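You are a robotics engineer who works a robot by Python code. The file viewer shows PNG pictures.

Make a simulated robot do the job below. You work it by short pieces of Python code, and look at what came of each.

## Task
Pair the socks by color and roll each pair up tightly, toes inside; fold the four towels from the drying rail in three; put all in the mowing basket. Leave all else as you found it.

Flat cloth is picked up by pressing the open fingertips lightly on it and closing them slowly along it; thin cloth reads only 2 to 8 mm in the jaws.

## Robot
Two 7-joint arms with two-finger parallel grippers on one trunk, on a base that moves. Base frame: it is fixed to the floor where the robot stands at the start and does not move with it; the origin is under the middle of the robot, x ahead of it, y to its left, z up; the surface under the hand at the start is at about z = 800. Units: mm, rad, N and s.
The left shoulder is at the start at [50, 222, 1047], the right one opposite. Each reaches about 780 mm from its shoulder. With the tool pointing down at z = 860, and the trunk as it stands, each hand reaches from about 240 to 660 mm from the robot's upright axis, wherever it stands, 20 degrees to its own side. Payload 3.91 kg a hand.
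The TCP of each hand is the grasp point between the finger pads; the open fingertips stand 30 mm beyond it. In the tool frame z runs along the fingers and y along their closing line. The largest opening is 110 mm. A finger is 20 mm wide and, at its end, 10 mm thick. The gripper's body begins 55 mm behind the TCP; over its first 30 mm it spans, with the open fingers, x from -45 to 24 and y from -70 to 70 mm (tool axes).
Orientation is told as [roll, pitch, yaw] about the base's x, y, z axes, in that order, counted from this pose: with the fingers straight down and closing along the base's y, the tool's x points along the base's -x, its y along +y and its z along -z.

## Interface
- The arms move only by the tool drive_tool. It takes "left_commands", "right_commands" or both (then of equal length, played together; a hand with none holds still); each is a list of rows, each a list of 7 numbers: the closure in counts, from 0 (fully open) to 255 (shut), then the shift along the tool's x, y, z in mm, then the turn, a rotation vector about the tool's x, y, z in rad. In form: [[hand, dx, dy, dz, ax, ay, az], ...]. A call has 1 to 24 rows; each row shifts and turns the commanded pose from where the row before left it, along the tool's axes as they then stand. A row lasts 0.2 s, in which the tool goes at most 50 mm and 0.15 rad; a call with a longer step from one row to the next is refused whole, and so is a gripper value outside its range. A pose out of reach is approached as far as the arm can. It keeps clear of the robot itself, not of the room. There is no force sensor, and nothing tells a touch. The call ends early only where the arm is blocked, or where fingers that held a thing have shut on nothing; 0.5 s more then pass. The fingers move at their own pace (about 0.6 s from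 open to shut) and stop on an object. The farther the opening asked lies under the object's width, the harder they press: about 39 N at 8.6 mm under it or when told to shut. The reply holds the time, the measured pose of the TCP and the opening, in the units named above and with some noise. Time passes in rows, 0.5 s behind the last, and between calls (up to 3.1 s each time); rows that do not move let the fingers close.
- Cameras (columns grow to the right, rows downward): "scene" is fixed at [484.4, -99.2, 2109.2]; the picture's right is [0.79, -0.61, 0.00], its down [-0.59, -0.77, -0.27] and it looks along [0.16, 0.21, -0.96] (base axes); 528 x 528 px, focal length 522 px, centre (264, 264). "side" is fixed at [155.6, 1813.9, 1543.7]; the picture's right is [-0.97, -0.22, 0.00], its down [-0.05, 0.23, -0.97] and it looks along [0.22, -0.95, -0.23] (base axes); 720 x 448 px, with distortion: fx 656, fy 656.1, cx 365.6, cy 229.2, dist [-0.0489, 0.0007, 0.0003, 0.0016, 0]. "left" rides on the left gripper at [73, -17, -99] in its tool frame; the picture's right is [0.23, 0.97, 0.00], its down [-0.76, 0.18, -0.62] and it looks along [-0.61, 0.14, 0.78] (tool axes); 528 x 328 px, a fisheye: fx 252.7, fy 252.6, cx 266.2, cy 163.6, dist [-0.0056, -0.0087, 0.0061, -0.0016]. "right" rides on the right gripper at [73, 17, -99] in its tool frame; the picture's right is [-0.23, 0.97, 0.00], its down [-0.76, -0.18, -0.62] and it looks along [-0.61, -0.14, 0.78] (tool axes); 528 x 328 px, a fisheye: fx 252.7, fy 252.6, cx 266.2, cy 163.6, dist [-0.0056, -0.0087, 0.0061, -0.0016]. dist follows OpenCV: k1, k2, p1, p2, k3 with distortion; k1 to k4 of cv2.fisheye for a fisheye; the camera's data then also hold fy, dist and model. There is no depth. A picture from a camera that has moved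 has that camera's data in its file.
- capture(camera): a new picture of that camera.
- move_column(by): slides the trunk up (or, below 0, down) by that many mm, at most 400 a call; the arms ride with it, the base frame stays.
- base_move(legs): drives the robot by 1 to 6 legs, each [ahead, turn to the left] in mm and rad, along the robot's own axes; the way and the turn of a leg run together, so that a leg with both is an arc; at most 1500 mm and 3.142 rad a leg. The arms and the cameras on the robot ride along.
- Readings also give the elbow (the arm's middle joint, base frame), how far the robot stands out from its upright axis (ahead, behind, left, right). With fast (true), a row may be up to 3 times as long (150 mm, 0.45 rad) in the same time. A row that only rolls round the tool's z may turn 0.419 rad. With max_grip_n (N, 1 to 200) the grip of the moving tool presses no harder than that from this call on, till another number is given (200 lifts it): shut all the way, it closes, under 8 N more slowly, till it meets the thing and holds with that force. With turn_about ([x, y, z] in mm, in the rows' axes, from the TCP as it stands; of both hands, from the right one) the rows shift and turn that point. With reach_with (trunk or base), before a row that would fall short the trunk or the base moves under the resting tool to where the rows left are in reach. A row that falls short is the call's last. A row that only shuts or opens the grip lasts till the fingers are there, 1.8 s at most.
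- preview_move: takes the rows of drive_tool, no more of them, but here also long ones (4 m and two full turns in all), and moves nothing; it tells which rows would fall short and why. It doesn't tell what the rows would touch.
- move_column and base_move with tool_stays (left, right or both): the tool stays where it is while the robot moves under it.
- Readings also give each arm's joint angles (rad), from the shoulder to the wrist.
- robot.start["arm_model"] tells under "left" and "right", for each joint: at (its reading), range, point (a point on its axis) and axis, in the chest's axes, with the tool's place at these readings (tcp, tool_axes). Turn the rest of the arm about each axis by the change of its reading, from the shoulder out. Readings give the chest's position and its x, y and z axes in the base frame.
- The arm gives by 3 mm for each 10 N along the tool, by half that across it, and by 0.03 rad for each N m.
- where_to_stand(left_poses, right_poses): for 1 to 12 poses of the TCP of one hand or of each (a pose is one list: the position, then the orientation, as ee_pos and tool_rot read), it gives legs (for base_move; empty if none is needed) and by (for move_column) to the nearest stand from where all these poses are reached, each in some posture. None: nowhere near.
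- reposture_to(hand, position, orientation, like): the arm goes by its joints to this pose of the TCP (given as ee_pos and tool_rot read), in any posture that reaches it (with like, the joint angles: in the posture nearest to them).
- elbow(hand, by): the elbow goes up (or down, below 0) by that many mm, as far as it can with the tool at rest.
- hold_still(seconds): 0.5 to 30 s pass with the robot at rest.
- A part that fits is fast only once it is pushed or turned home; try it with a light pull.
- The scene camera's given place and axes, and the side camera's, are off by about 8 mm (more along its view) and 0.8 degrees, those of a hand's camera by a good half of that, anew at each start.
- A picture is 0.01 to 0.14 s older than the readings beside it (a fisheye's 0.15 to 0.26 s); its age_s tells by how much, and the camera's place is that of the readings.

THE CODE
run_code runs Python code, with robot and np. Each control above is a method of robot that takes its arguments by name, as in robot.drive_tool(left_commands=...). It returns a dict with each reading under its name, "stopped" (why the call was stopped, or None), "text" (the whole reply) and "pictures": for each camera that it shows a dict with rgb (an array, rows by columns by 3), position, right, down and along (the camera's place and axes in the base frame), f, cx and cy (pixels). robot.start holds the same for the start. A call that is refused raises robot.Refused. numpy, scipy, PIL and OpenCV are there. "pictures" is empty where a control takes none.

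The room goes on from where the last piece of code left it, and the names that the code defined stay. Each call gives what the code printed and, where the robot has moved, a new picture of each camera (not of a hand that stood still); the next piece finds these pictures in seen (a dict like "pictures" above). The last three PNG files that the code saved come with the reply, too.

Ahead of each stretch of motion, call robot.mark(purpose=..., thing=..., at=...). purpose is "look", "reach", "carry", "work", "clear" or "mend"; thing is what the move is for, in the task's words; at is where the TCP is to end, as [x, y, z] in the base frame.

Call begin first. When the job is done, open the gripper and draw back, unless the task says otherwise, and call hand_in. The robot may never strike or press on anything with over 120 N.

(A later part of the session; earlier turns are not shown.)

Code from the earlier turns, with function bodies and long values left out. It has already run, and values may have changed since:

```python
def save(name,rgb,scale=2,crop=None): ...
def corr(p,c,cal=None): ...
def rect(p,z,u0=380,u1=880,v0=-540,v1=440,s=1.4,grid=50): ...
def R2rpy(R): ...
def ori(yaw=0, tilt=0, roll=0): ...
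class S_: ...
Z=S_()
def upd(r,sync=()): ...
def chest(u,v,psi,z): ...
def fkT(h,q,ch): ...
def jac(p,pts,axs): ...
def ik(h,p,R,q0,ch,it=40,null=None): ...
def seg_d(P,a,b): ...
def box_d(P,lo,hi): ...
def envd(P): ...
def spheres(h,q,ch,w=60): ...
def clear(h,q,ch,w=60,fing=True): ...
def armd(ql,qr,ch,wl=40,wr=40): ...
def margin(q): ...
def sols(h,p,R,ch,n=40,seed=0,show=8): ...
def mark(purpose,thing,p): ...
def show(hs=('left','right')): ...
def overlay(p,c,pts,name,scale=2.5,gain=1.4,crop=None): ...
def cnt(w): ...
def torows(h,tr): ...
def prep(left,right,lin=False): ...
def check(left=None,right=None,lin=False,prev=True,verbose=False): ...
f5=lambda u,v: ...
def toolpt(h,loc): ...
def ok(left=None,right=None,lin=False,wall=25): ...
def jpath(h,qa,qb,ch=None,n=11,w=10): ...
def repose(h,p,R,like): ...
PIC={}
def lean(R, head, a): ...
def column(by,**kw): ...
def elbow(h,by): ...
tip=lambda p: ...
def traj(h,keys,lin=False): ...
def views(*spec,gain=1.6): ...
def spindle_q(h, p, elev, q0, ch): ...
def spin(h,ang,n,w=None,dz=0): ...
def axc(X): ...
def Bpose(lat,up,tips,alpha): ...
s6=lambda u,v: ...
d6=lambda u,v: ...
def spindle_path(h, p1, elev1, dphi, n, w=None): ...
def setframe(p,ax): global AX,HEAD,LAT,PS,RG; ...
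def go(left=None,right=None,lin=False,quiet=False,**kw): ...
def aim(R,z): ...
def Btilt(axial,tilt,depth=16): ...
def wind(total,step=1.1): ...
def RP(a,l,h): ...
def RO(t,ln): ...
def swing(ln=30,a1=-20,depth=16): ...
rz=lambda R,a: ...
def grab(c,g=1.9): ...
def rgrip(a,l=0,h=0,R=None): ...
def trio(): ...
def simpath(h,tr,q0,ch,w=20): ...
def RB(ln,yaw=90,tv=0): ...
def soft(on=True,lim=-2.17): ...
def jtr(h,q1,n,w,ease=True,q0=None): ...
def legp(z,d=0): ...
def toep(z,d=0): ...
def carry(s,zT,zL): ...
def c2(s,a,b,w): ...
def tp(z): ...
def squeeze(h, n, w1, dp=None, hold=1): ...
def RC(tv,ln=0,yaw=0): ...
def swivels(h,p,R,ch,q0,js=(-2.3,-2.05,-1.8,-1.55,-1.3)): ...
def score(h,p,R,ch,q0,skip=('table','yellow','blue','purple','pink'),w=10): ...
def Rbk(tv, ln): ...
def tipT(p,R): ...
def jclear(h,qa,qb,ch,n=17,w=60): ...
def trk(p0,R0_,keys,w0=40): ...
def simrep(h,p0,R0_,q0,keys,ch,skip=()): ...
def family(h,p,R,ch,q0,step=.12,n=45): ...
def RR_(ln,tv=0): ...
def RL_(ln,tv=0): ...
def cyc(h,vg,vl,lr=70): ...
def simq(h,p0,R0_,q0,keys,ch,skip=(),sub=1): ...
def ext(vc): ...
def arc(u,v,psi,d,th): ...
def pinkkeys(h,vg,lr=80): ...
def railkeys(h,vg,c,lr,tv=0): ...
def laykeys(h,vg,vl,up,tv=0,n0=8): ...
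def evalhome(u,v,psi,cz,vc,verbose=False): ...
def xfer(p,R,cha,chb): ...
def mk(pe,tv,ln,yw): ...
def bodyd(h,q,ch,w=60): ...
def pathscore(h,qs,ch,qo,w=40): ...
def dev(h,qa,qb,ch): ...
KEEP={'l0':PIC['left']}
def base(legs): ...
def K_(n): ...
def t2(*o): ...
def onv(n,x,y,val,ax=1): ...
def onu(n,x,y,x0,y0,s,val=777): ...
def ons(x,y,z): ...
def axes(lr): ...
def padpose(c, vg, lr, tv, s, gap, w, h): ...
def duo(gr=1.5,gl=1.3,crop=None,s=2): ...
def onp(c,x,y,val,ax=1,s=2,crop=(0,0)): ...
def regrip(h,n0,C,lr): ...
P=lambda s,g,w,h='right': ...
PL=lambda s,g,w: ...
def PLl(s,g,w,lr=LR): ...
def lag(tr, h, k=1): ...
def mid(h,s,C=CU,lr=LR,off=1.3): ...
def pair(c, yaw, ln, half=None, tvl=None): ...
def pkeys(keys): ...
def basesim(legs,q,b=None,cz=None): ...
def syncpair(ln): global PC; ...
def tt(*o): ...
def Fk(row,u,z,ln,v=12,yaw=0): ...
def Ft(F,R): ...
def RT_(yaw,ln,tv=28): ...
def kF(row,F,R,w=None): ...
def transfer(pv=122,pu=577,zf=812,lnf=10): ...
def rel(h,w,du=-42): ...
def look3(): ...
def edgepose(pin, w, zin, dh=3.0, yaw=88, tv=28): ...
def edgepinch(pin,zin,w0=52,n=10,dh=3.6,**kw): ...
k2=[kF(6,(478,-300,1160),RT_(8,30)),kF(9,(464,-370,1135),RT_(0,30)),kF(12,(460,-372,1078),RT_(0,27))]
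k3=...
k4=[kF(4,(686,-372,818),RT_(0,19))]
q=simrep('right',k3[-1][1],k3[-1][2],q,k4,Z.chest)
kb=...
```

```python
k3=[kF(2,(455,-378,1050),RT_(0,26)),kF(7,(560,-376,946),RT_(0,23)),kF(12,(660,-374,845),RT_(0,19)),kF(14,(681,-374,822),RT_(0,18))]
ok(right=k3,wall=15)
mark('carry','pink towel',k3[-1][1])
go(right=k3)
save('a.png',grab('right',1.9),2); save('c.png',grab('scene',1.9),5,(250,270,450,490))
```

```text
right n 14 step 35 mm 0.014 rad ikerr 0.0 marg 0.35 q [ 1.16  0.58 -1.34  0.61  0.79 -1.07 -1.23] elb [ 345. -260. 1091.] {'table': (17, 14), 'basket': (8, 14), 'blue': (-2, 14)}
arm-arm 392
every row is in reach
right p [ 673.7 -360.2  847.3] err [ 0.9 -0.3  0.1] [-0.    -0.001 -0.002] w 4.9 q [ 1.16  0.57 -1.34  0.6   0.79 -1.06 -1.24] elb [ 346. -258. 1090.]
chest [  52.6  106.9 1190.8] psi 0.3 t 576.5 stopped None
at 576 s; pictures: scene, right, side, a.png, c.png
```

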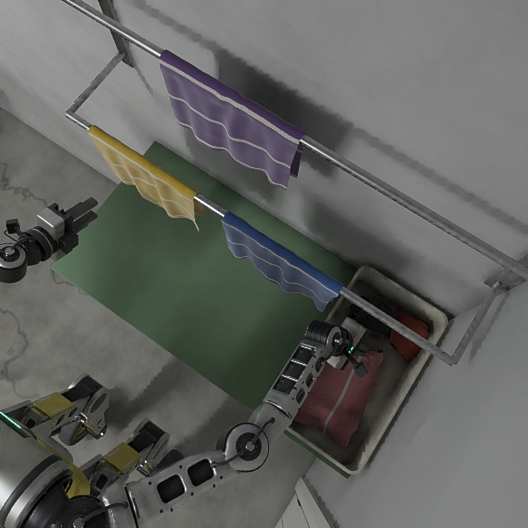

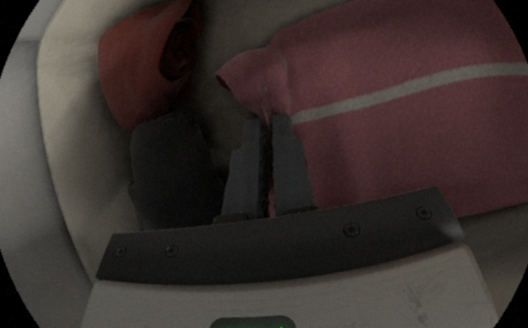

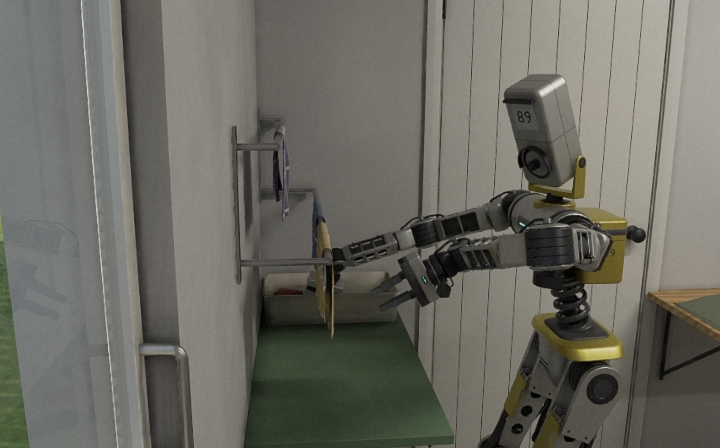

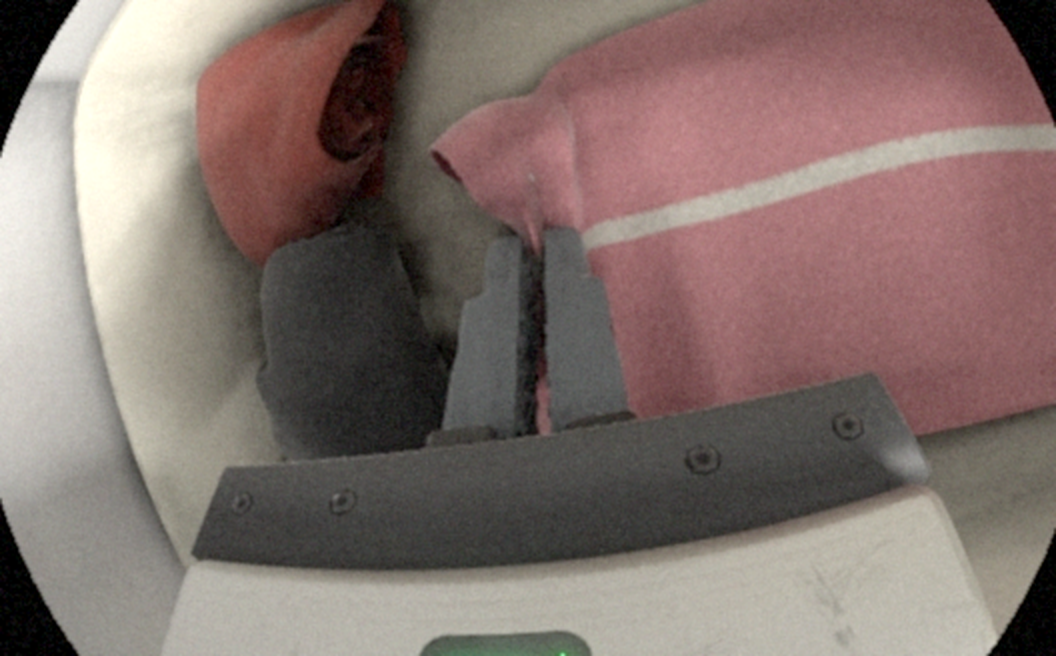

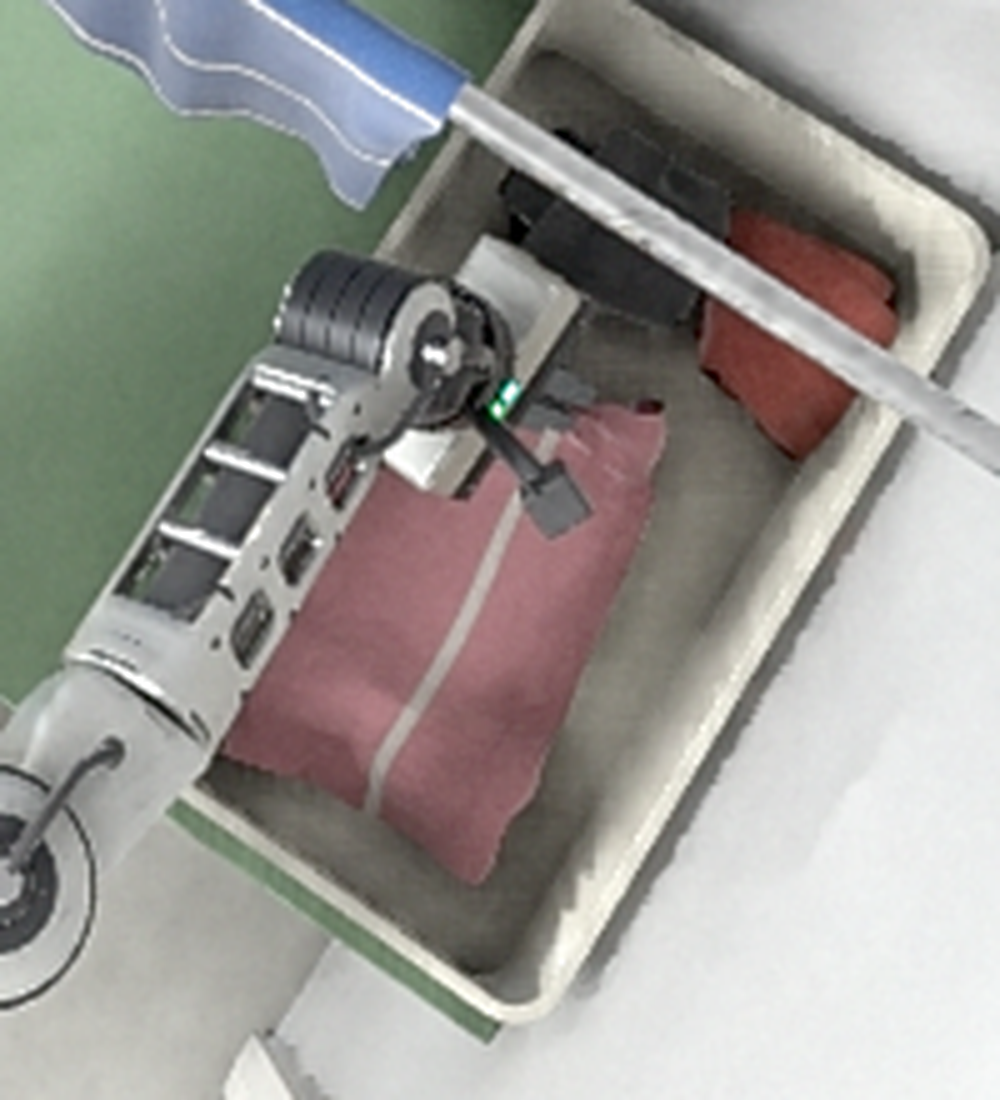

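```python
save('a.png',rect(corr(PIC['right'],'right'),810,410,760,-510,-250,3,50),1)
save('b.png',rect(corr(PIC['scene'],'scene'),810,410,760,-510,-250,3,50),1)
save('c.png',grab('side',2.2),7,(300,240,420,330))
```

```text
at 576 s; pictures: a.png, b.png, c.png
```

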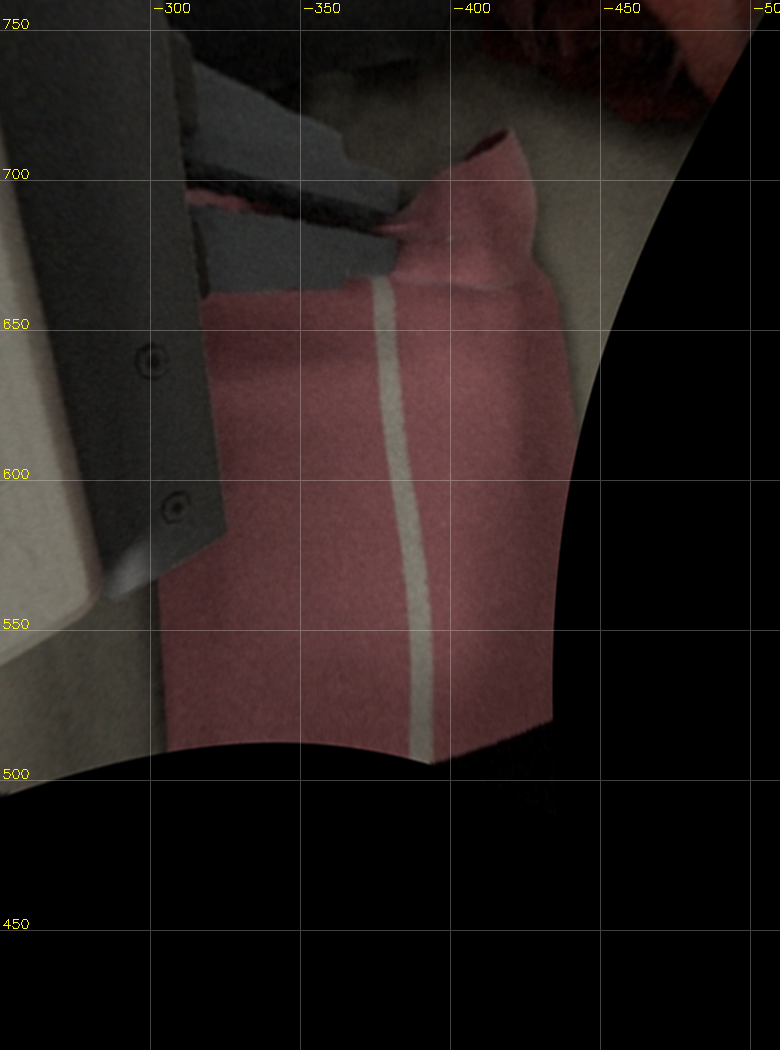

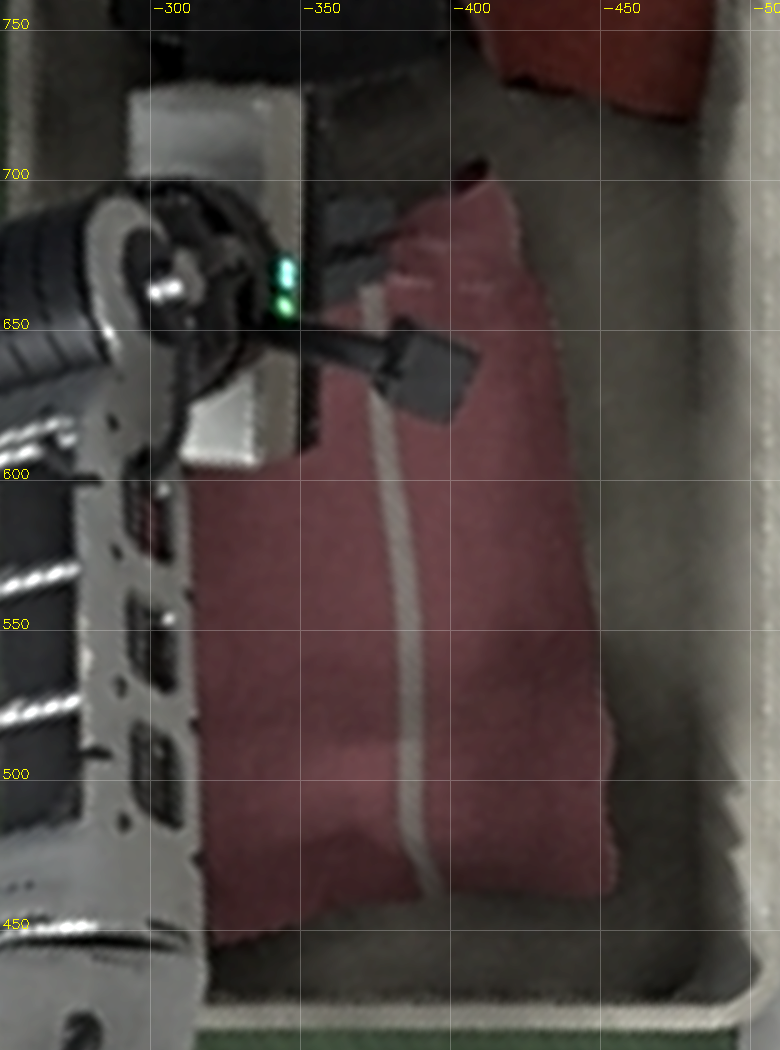

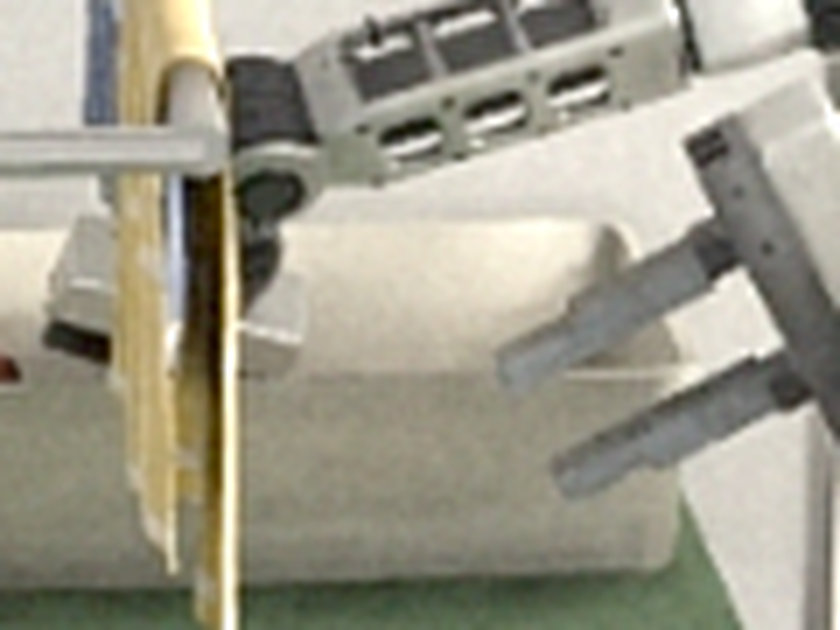

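```python
kb=[kF(5,(600,-376,925),RT_(0,22)),kF(10,(505,-378,1035),RT_(0,26)),kF(13,(460,-378,1078),RT_(0,27)),kF(16,(450,-378,1064),RT_(0,27))]
k3=[kF(2,(478,-377,1046),RT_(0,27)),kF(5,(520,-376,1017),RT_(0,25)),kF(9,(590,-374,940),RT_(0,22)),kF(13,(650,-373,866),RT_(0,20))]
mark('mend','pink towel',k3[-1][1])
ok(right=kb,wall=15); go(right=kb,quiet=True)
save('b.png',grab('right',1.9),2)
ok(right=k3,wall=15); go(right=k3)
save('a.png',grab('right',1.9),2); save('c.png',grab('scene',1.9),5,(250,270,450,490))
```

```text
right n 16 step 31 mm 0.014 rad ikerr 0.1 marg 0.33 q [ 1.32  1.62 -1.15  2.18  1.02 -1.59 -0.93] elb [ 112. -413. 1198.] {'basket': (15, 1), 'blue': (10, 1)}
arm-arm 403
every row is in reach
right n 13 step 28 mm 0.013 rad ikerr 0.0 marg 0.37 q [ 1.13  0.82 -1.28  1.08  0.73 -1.24 -1.09] elb [ 304. -318. 1103.] {'basket': (27, 13), 'blue': (26, 12)}
arm-arm 416
every row is in reach
right p [ 641.2 -358.1  889.7] err [ 0.2  0.8 -1.2] [-0.002 -0.009 -0.002] w 4.9 q [ 1.15  0.82 -1.32  1.08  0.75 -1.23 -1.06] elb [ 304. -319. 1106.]
chest [  52.9  106.7 1190.6] psi 0.3 t 583.5 stopped None
at 583 s; pictures: scene, right, side, b.png, a.png, c.png
```

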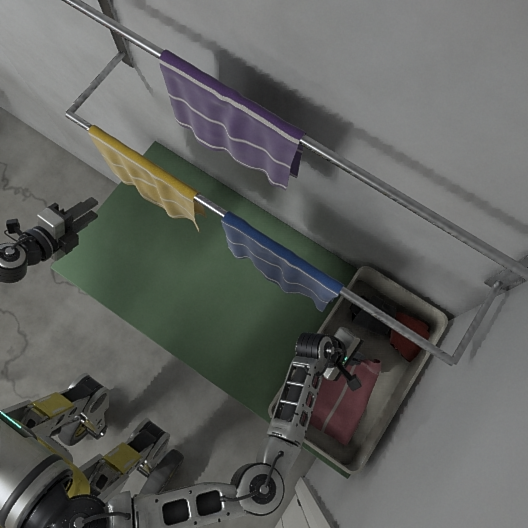

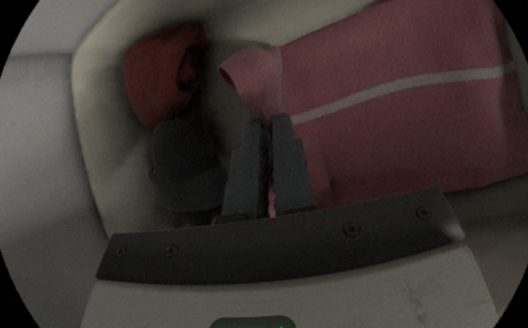

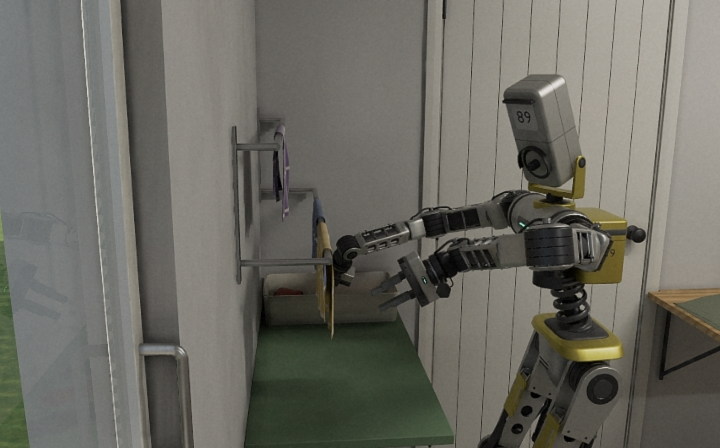

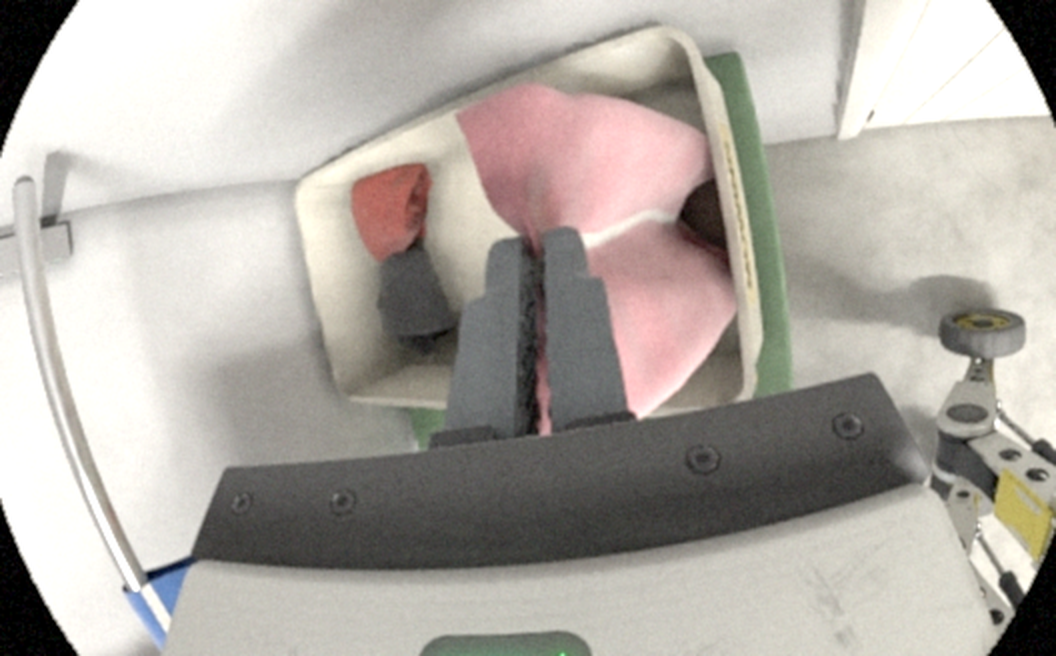

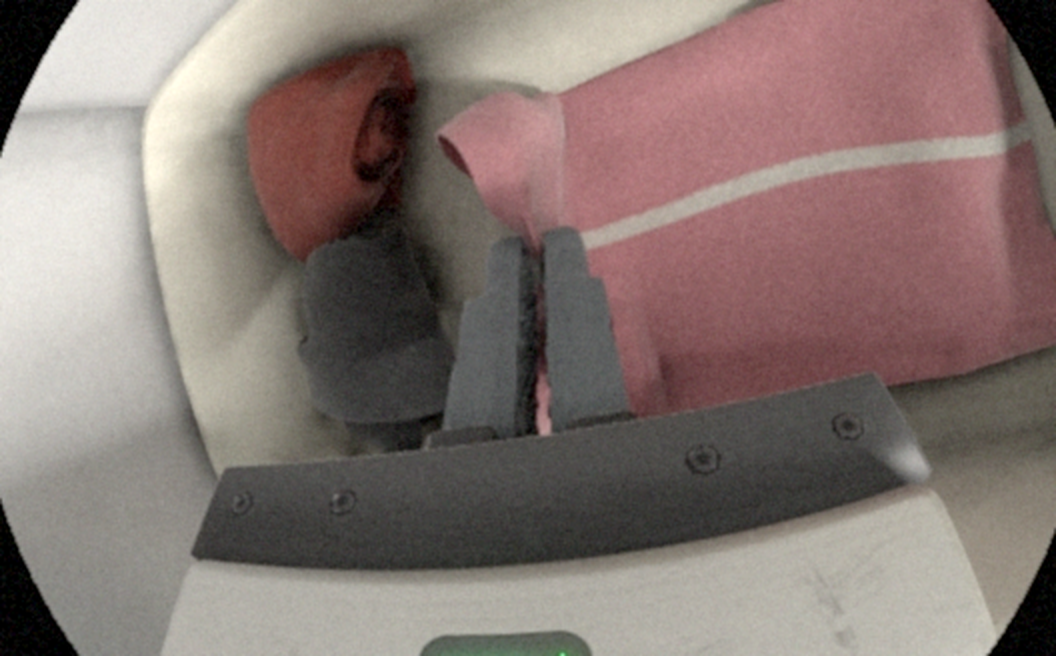

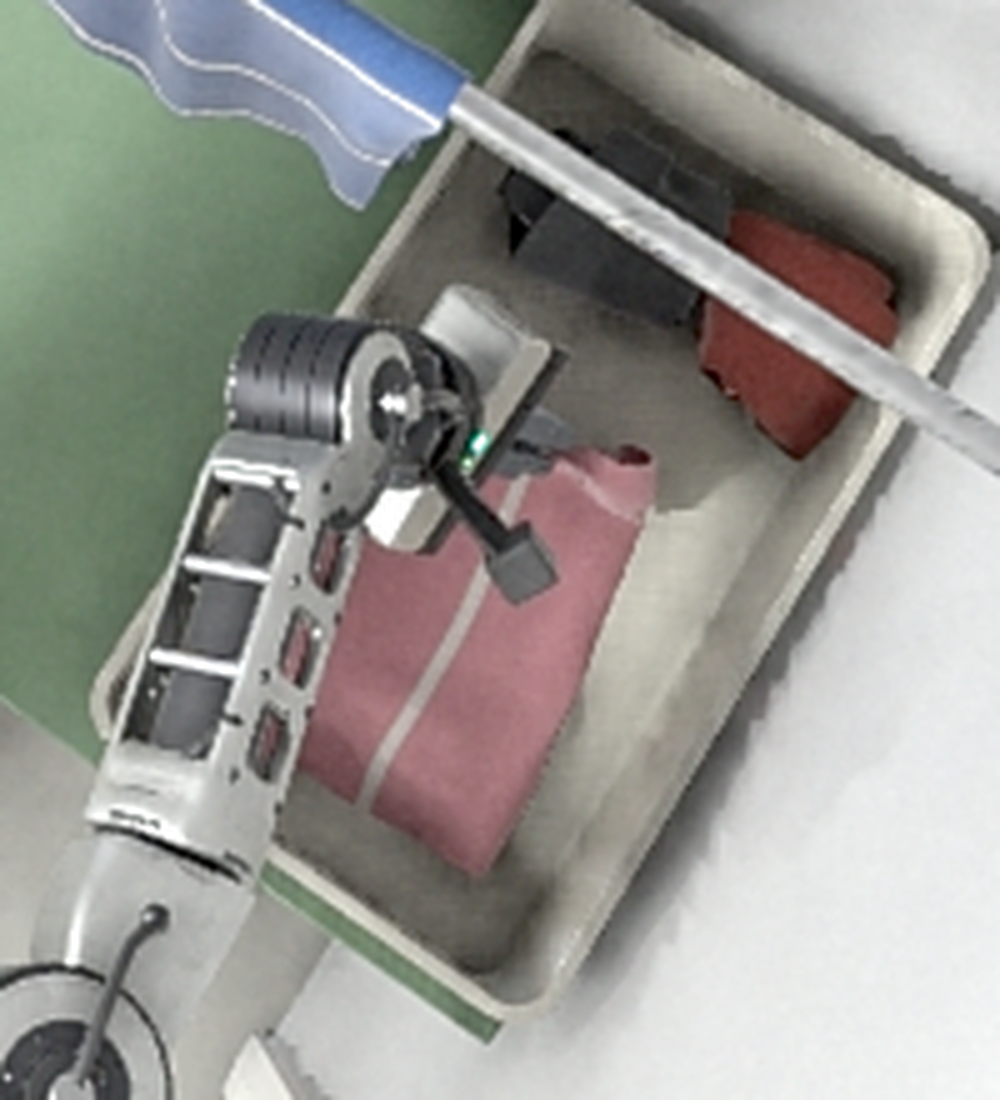

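```python
kb=[kF(5,(545,-376,990),RT_(0,24)),kF(10,(462,-372,1140),RT_(0,34)),kF(12,(430,-368,1180),RT_(0,40)),kF(14,(392,-368,1170),RT_(0,42)),kF(16,(388,-372,1125),RT_(0,38))]
k3=[kF(4,(470,-374,1075),RT_(0,33)),kF(9,(590,-374,985),RT_(0,25)),kF(13,(668,-374,905),RT_(0,21))]
k4=[kF(4,(688,-374,826),RT_(0,19))]
q=simrep('right',Z.cp['right'],Z.cR['right'],Z.q['right'],kb,Z.chest); q=simrep('right',kb[-1][1],kb[-1][2],q,k3,Z.chest); q=simrep('right',k3[-1][1],k3[-1][2],q,k4,Z.chest)
check(right=kb)
```

```text
5 [ 534. -362. 1014.] [ 1.22  1.28 -1.23  1.8   0.85 -1.5  -0.95] elb [ 204. -395. 1162.] e0 m0.50 {'blue': 28}
  10 [ 447. -358. 1162.] [ 1.44  1.57 -1.02  2.15  1.07 -1.71 -0.97] elb [ 125. -413. 1199.] e0 m0.30 {}
  12 [ 413. -354. 1200.] [ 1.52  1.67 -0.95  2.26  1.14 -1.72 -0.96] elb [  92. -413. 1203.] e0 m0.25 {}
  14 [ 374. -354. 1190.] [ 1.54  1.87 -0.98  2.4   1.2  -1.61 -0.93] elb [  35. -405. 1204.] e0 m0.11 {}
  16 [ 372. -358. 1146.] [ 1.48  1.92 -1.1   2.43  1.13 -1.52 -0.91] elb [  22. -402. 1207.] e0 m0.08 {}
  4 [ 456. -360. 1097.] [ 1.36  1.6  -1.18  2.18  0.96 -1.54 -0.87] elb [ 117. -413. 1196.] e0 m0.12 {}
  9 [ 579. -360. 1009.] [ 1.28  1.15 -1.28  1.62  0.82 -1.46 -0.98] elb [ 240. -378. 1156.] e0 m0.42 {}
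  13 [ 659. -360.  930.] [ 1.24  0.8  -1.34  1.04  0.79 -1.27 -1.13] elb [ 316. -315. 1124.] e0 m0.59 {'blue': 18}
  4 [ 679. -360.  851.] [ 1.17  0.56 -1.35  0.58  0.8  -1.05 -1.24] elb [ 349. -255. 1093.] e0 m0.54 {'table': 15, 'basket': 8, 'blue': -6}
right n 16 step 37 mm 0.052 rad ikerr 0.0 marg 0.08 q [ 1.48  1.92 -1.1   2.43  1.13 -1.52 -0.91] elb [  22. -402. 1207.] {'blue': (28, 1)}
arm-arm 424
every row is in reach
at 583 s; pictures: scene, side
```

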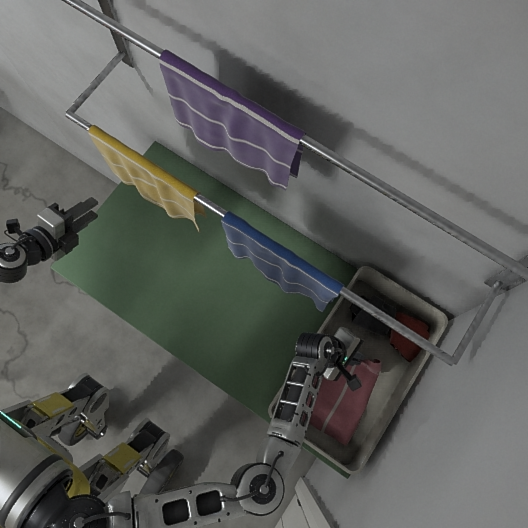

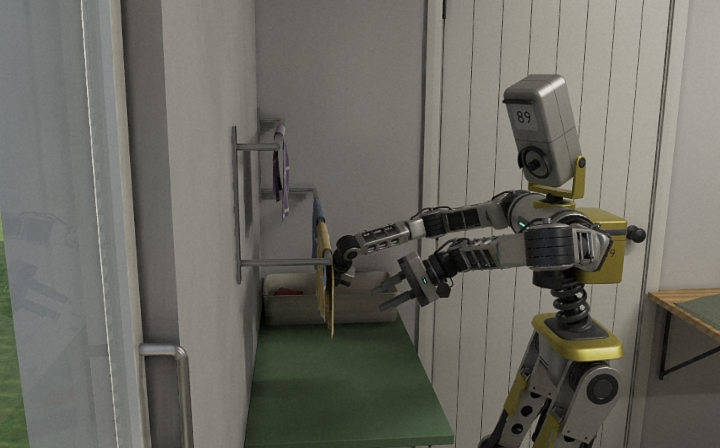

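```python
kl=[(16,(580,30,1215),RL_(64,10),32)]
ok(left=kl,right=kb,wall=15)
mark('mend','pink towel',kb[-1][1])
go(left=kl,right=kb)
save('a.png',grab('right',1.7),2); save('b.png',grab('side',1.9),6,(330,170,470,340)); save('c.png',grab('left',1.4),2)
```

```text
left n 16 step 23 mm 0.009 rad ikerr 0.0 marg 0.21 q [ 2.06  0.12 -1.73  1.67  0.9  -1.25  0.08] elb [ 367.  347. 1327.] {}
right n 16 step 37 mm 0.052 rad ikerr 0.0 marg 0.08 q [ 1.48  1.92 -1.1   2.43  1.13 -1.52 -0.91] elb [  22. -402. 1207.] {'blue': (28, 1)}
arm-arm 266
every row is in reach
left p [ 579.6   29.6 1213.3] err [-0.4 -0.4 -1.7] [-0.001  0.001 -0.003] w 30.4 q [ 2.04  0.12 -1.72  1.68  0.89 -1.26  0.08] elb [ 369.  347. 1323.]
right p [ 370.6 -357.5 1143.8] err [-1.1  0.4 -2.1] [ 0.001 -0.004 -0.001] w 4.9 q [ 1.49  1.92 -1.11  2.44  1.13 -1.52 -0.9 ] elb [  20. -401. 1206.]
chest [  52.9  106.9 1190.6] psi 0.3 t 587.2 stopped None
at 588 s; pictures: scene, right, left, side, a.png, b.png, c.png
```

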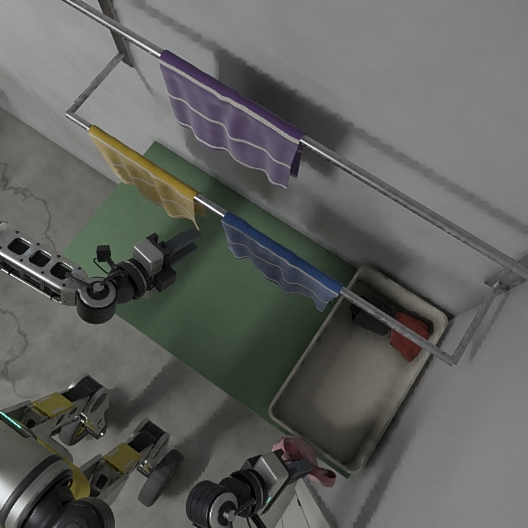

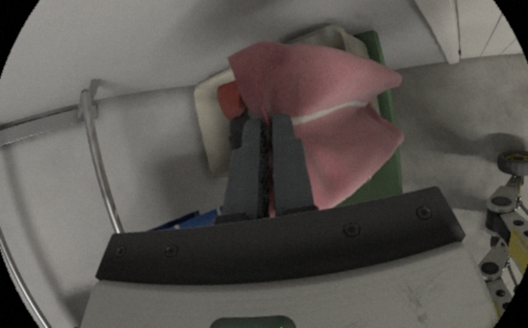

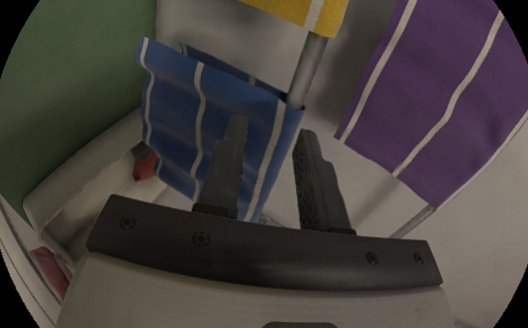

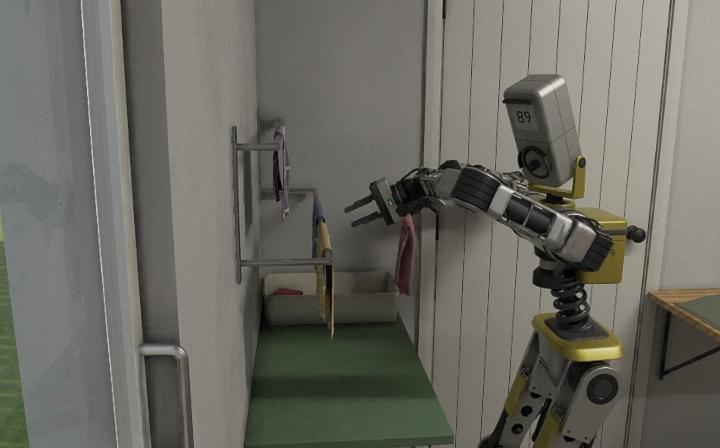

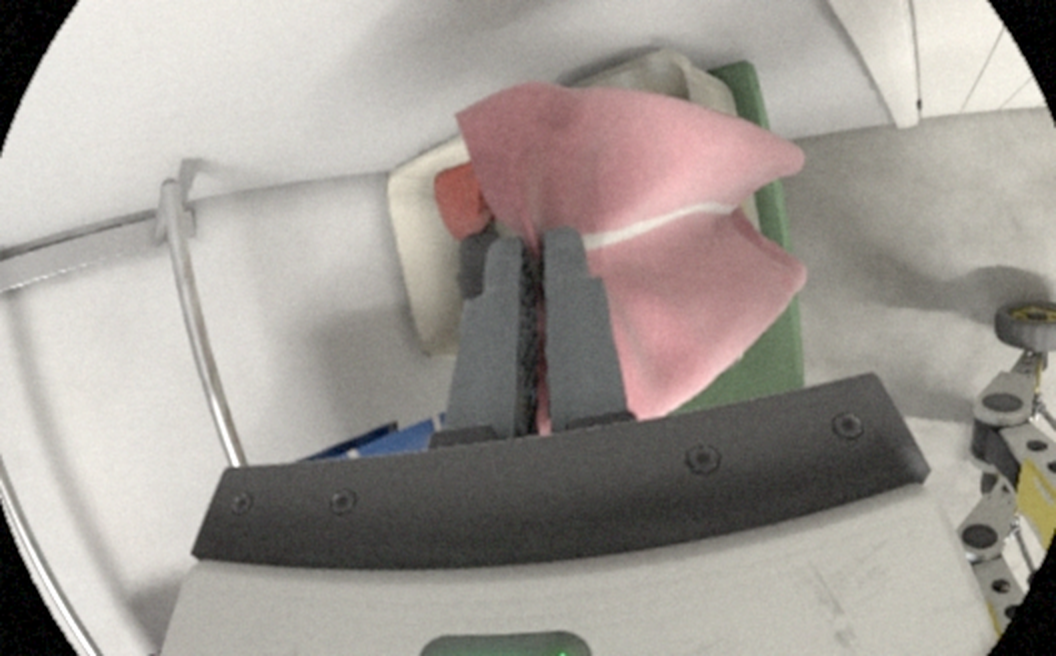

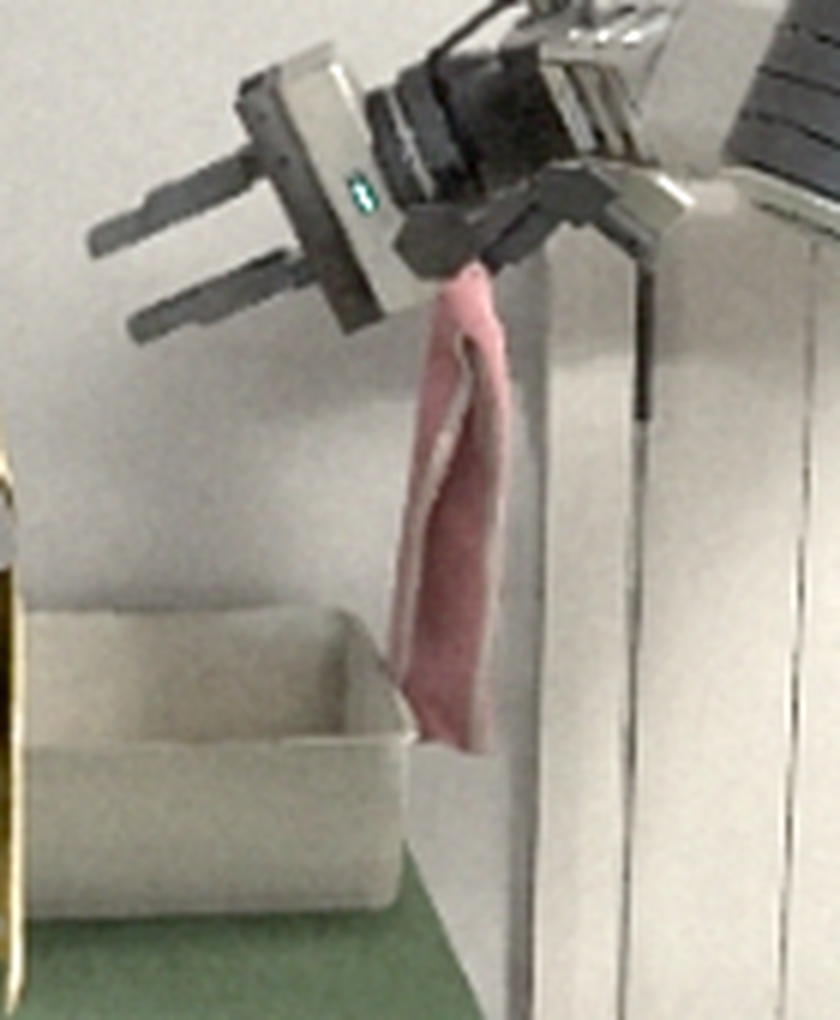

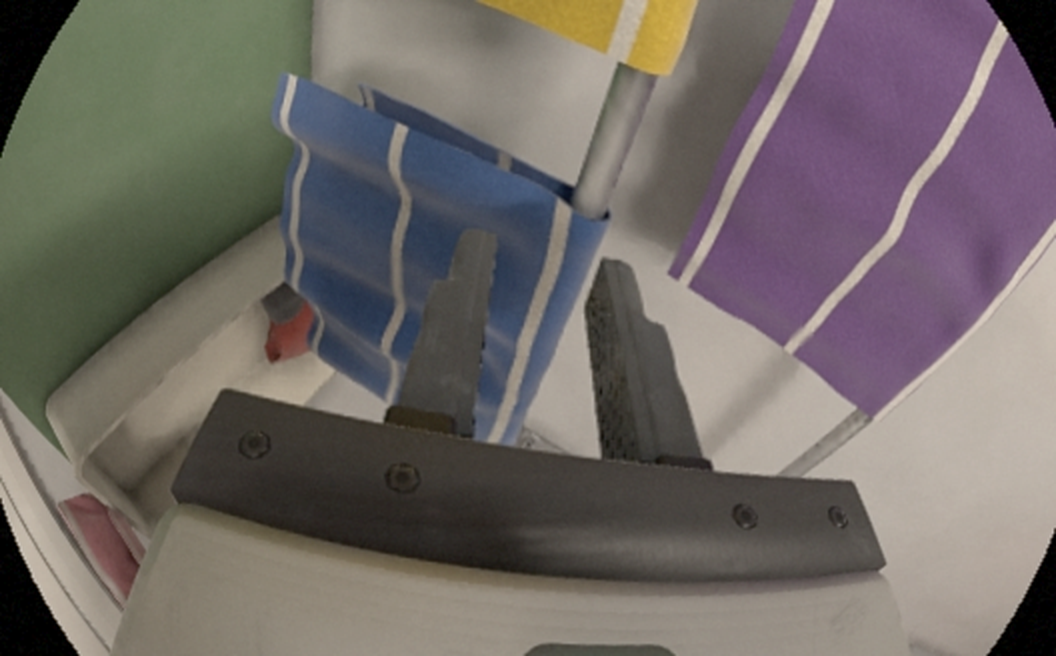

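```python
KEEP['l3']=PIC['left']
k3=[kF(4,(470,-374,1085),RT_(0,33)),kF(9,(585,-374,1000),RT_(0,25)),kF(14,(664,-374,905),RT_(0,21))]
ok(right=k3,wall=15); mark('carry','pink towel',k4[-1][1]); go(right=k3)
save('a.png',grab('right',1.9),2); save('b.png',grab('side',1.9),6,(290,200,450,340)); save('c.png',grab('scene',1.9),5,(250,270,450,490))
```

```text
right n 14 step 31 mm 0.028 rad ikerr 0.0 marg 0.13 q [ 1.24  0.82 -1.34  1.07  0.79 -1.27 -1.12] elb [ 312. -318. 1124.] {'blue': (22, 14)}
arm-arm 220
every row is in reach
right p [ 655.1 -359.4  928.4] err [ 0.6  0.5 -1.3] [-0.004 -0.007 -0.005] w 4.9 q [ 1.23  0.82 -1.33  1.06  0.78 -1.27 -1.11] elb [ 312. -318. 1123.]
chest [  52.9  106.8 1191.5] psi 0.3 t 591.5 stopped None
at 591 s; pictures: scene, right, side, a.png, b.png, c.png
```

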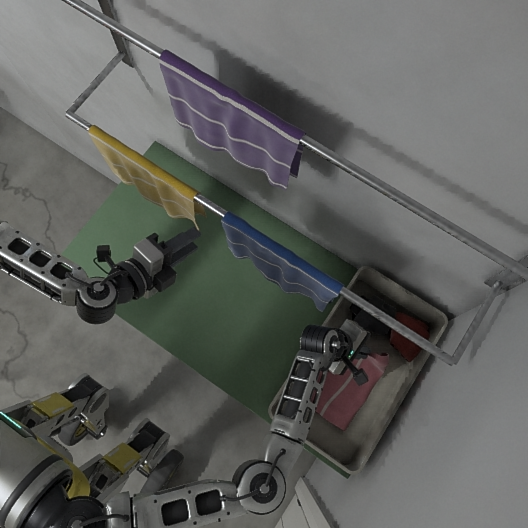

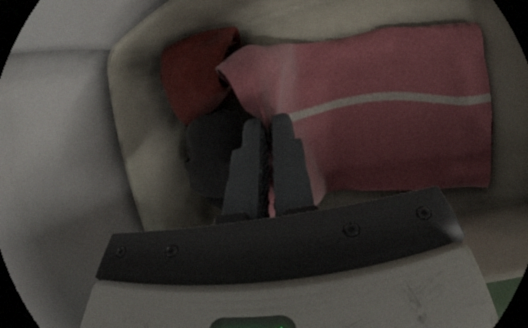

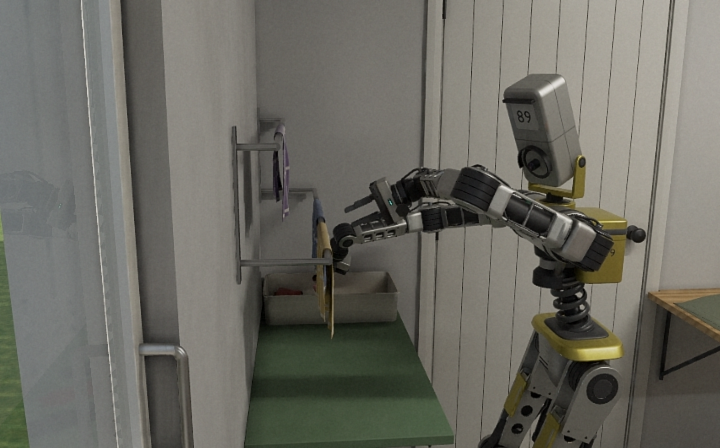

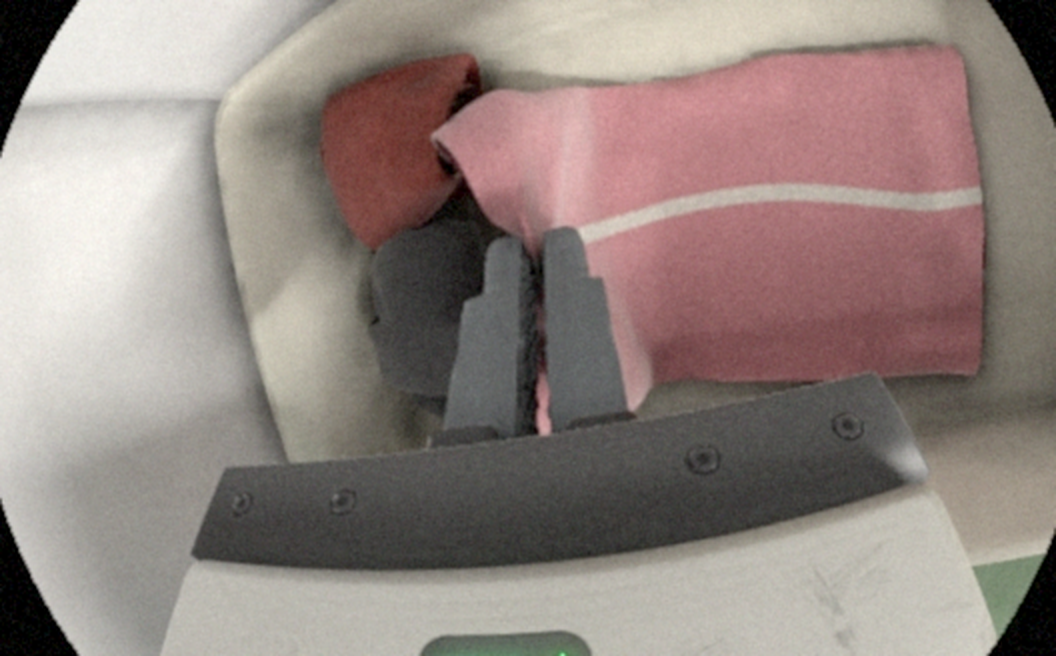

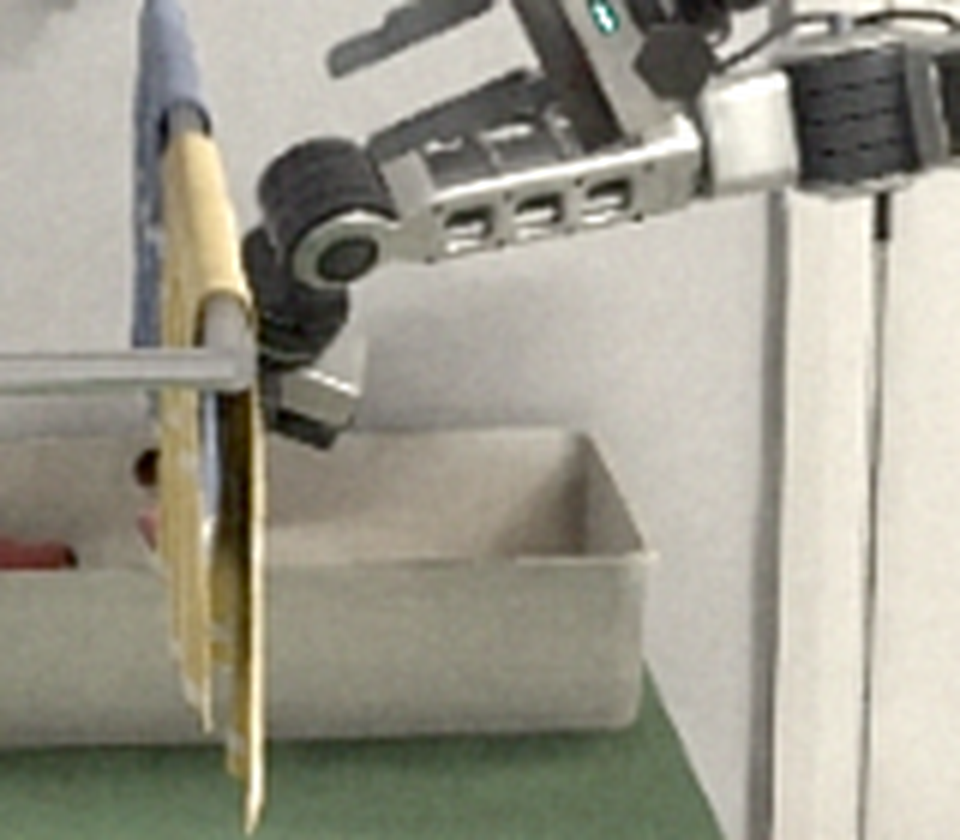

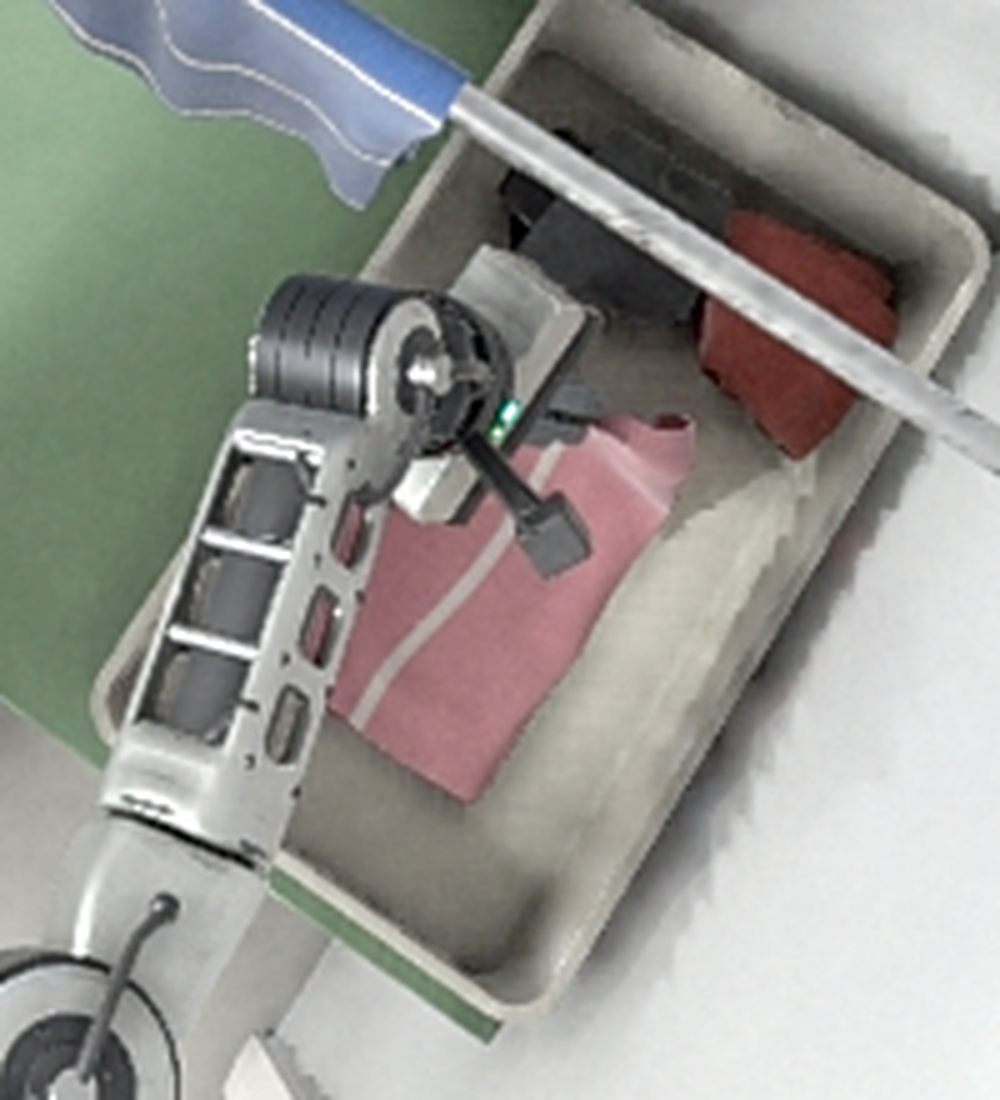

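```python
kb=[kF(4,(560,-374,1020),RT_(0,25)),kF(8,(465,-372,1150),RT_(0,35)),kF(10,(428,-370,1178),RT_(0,40)),kF(12,(394,-370,1165),RT_(0,42)),kF(14,(392,-376,1128),RT_(0,38)),
    kF(17,(440,-378,1082),RT_(0,34)),kF(21,(515,-378,1008),RT_(0,28)),kF(26,(620,-376,902),RT_(0,22))]
ok(right=kb,wall=15); mark('mend','pink towel',kb[-1][1])
tr=traj('right',kb); go(right=tr[:14],quiet=True); go(right=tr[14:])
save('a.png',grab('right',1.9),2); save('b.png',grab('side',1.9),6,(290,200,450,340)); save('c.png',grab('scene',1.9),5,(250,270,450,490))
```

```text
right n 26 step 45 mm 0.044 rad ikerr 0.0 marg 0.10 q [ 1.23  0.99 -1.42  1.35  0.8  -1.28 -0.97] elb [ 275. -353. 1135.] {'blue': (27, 1)}
arm-arm 220
every row is in reach
right p [ 611.1 -361.   925.4] err [ 1.   1.  -1.2] [-0.001 -0.006 -0.001] w 4.6 q [ 1.24  0.99 -1.44  1.35  0.8  -1.27 -0.96] elb [ 276. -353. 1136.]
chest [  52.8  106.8 1190.9] psi 0.3 t 597.7 stopped None
at 598 s; pictures: scene, right, side, a.png, b.png, c.png
```

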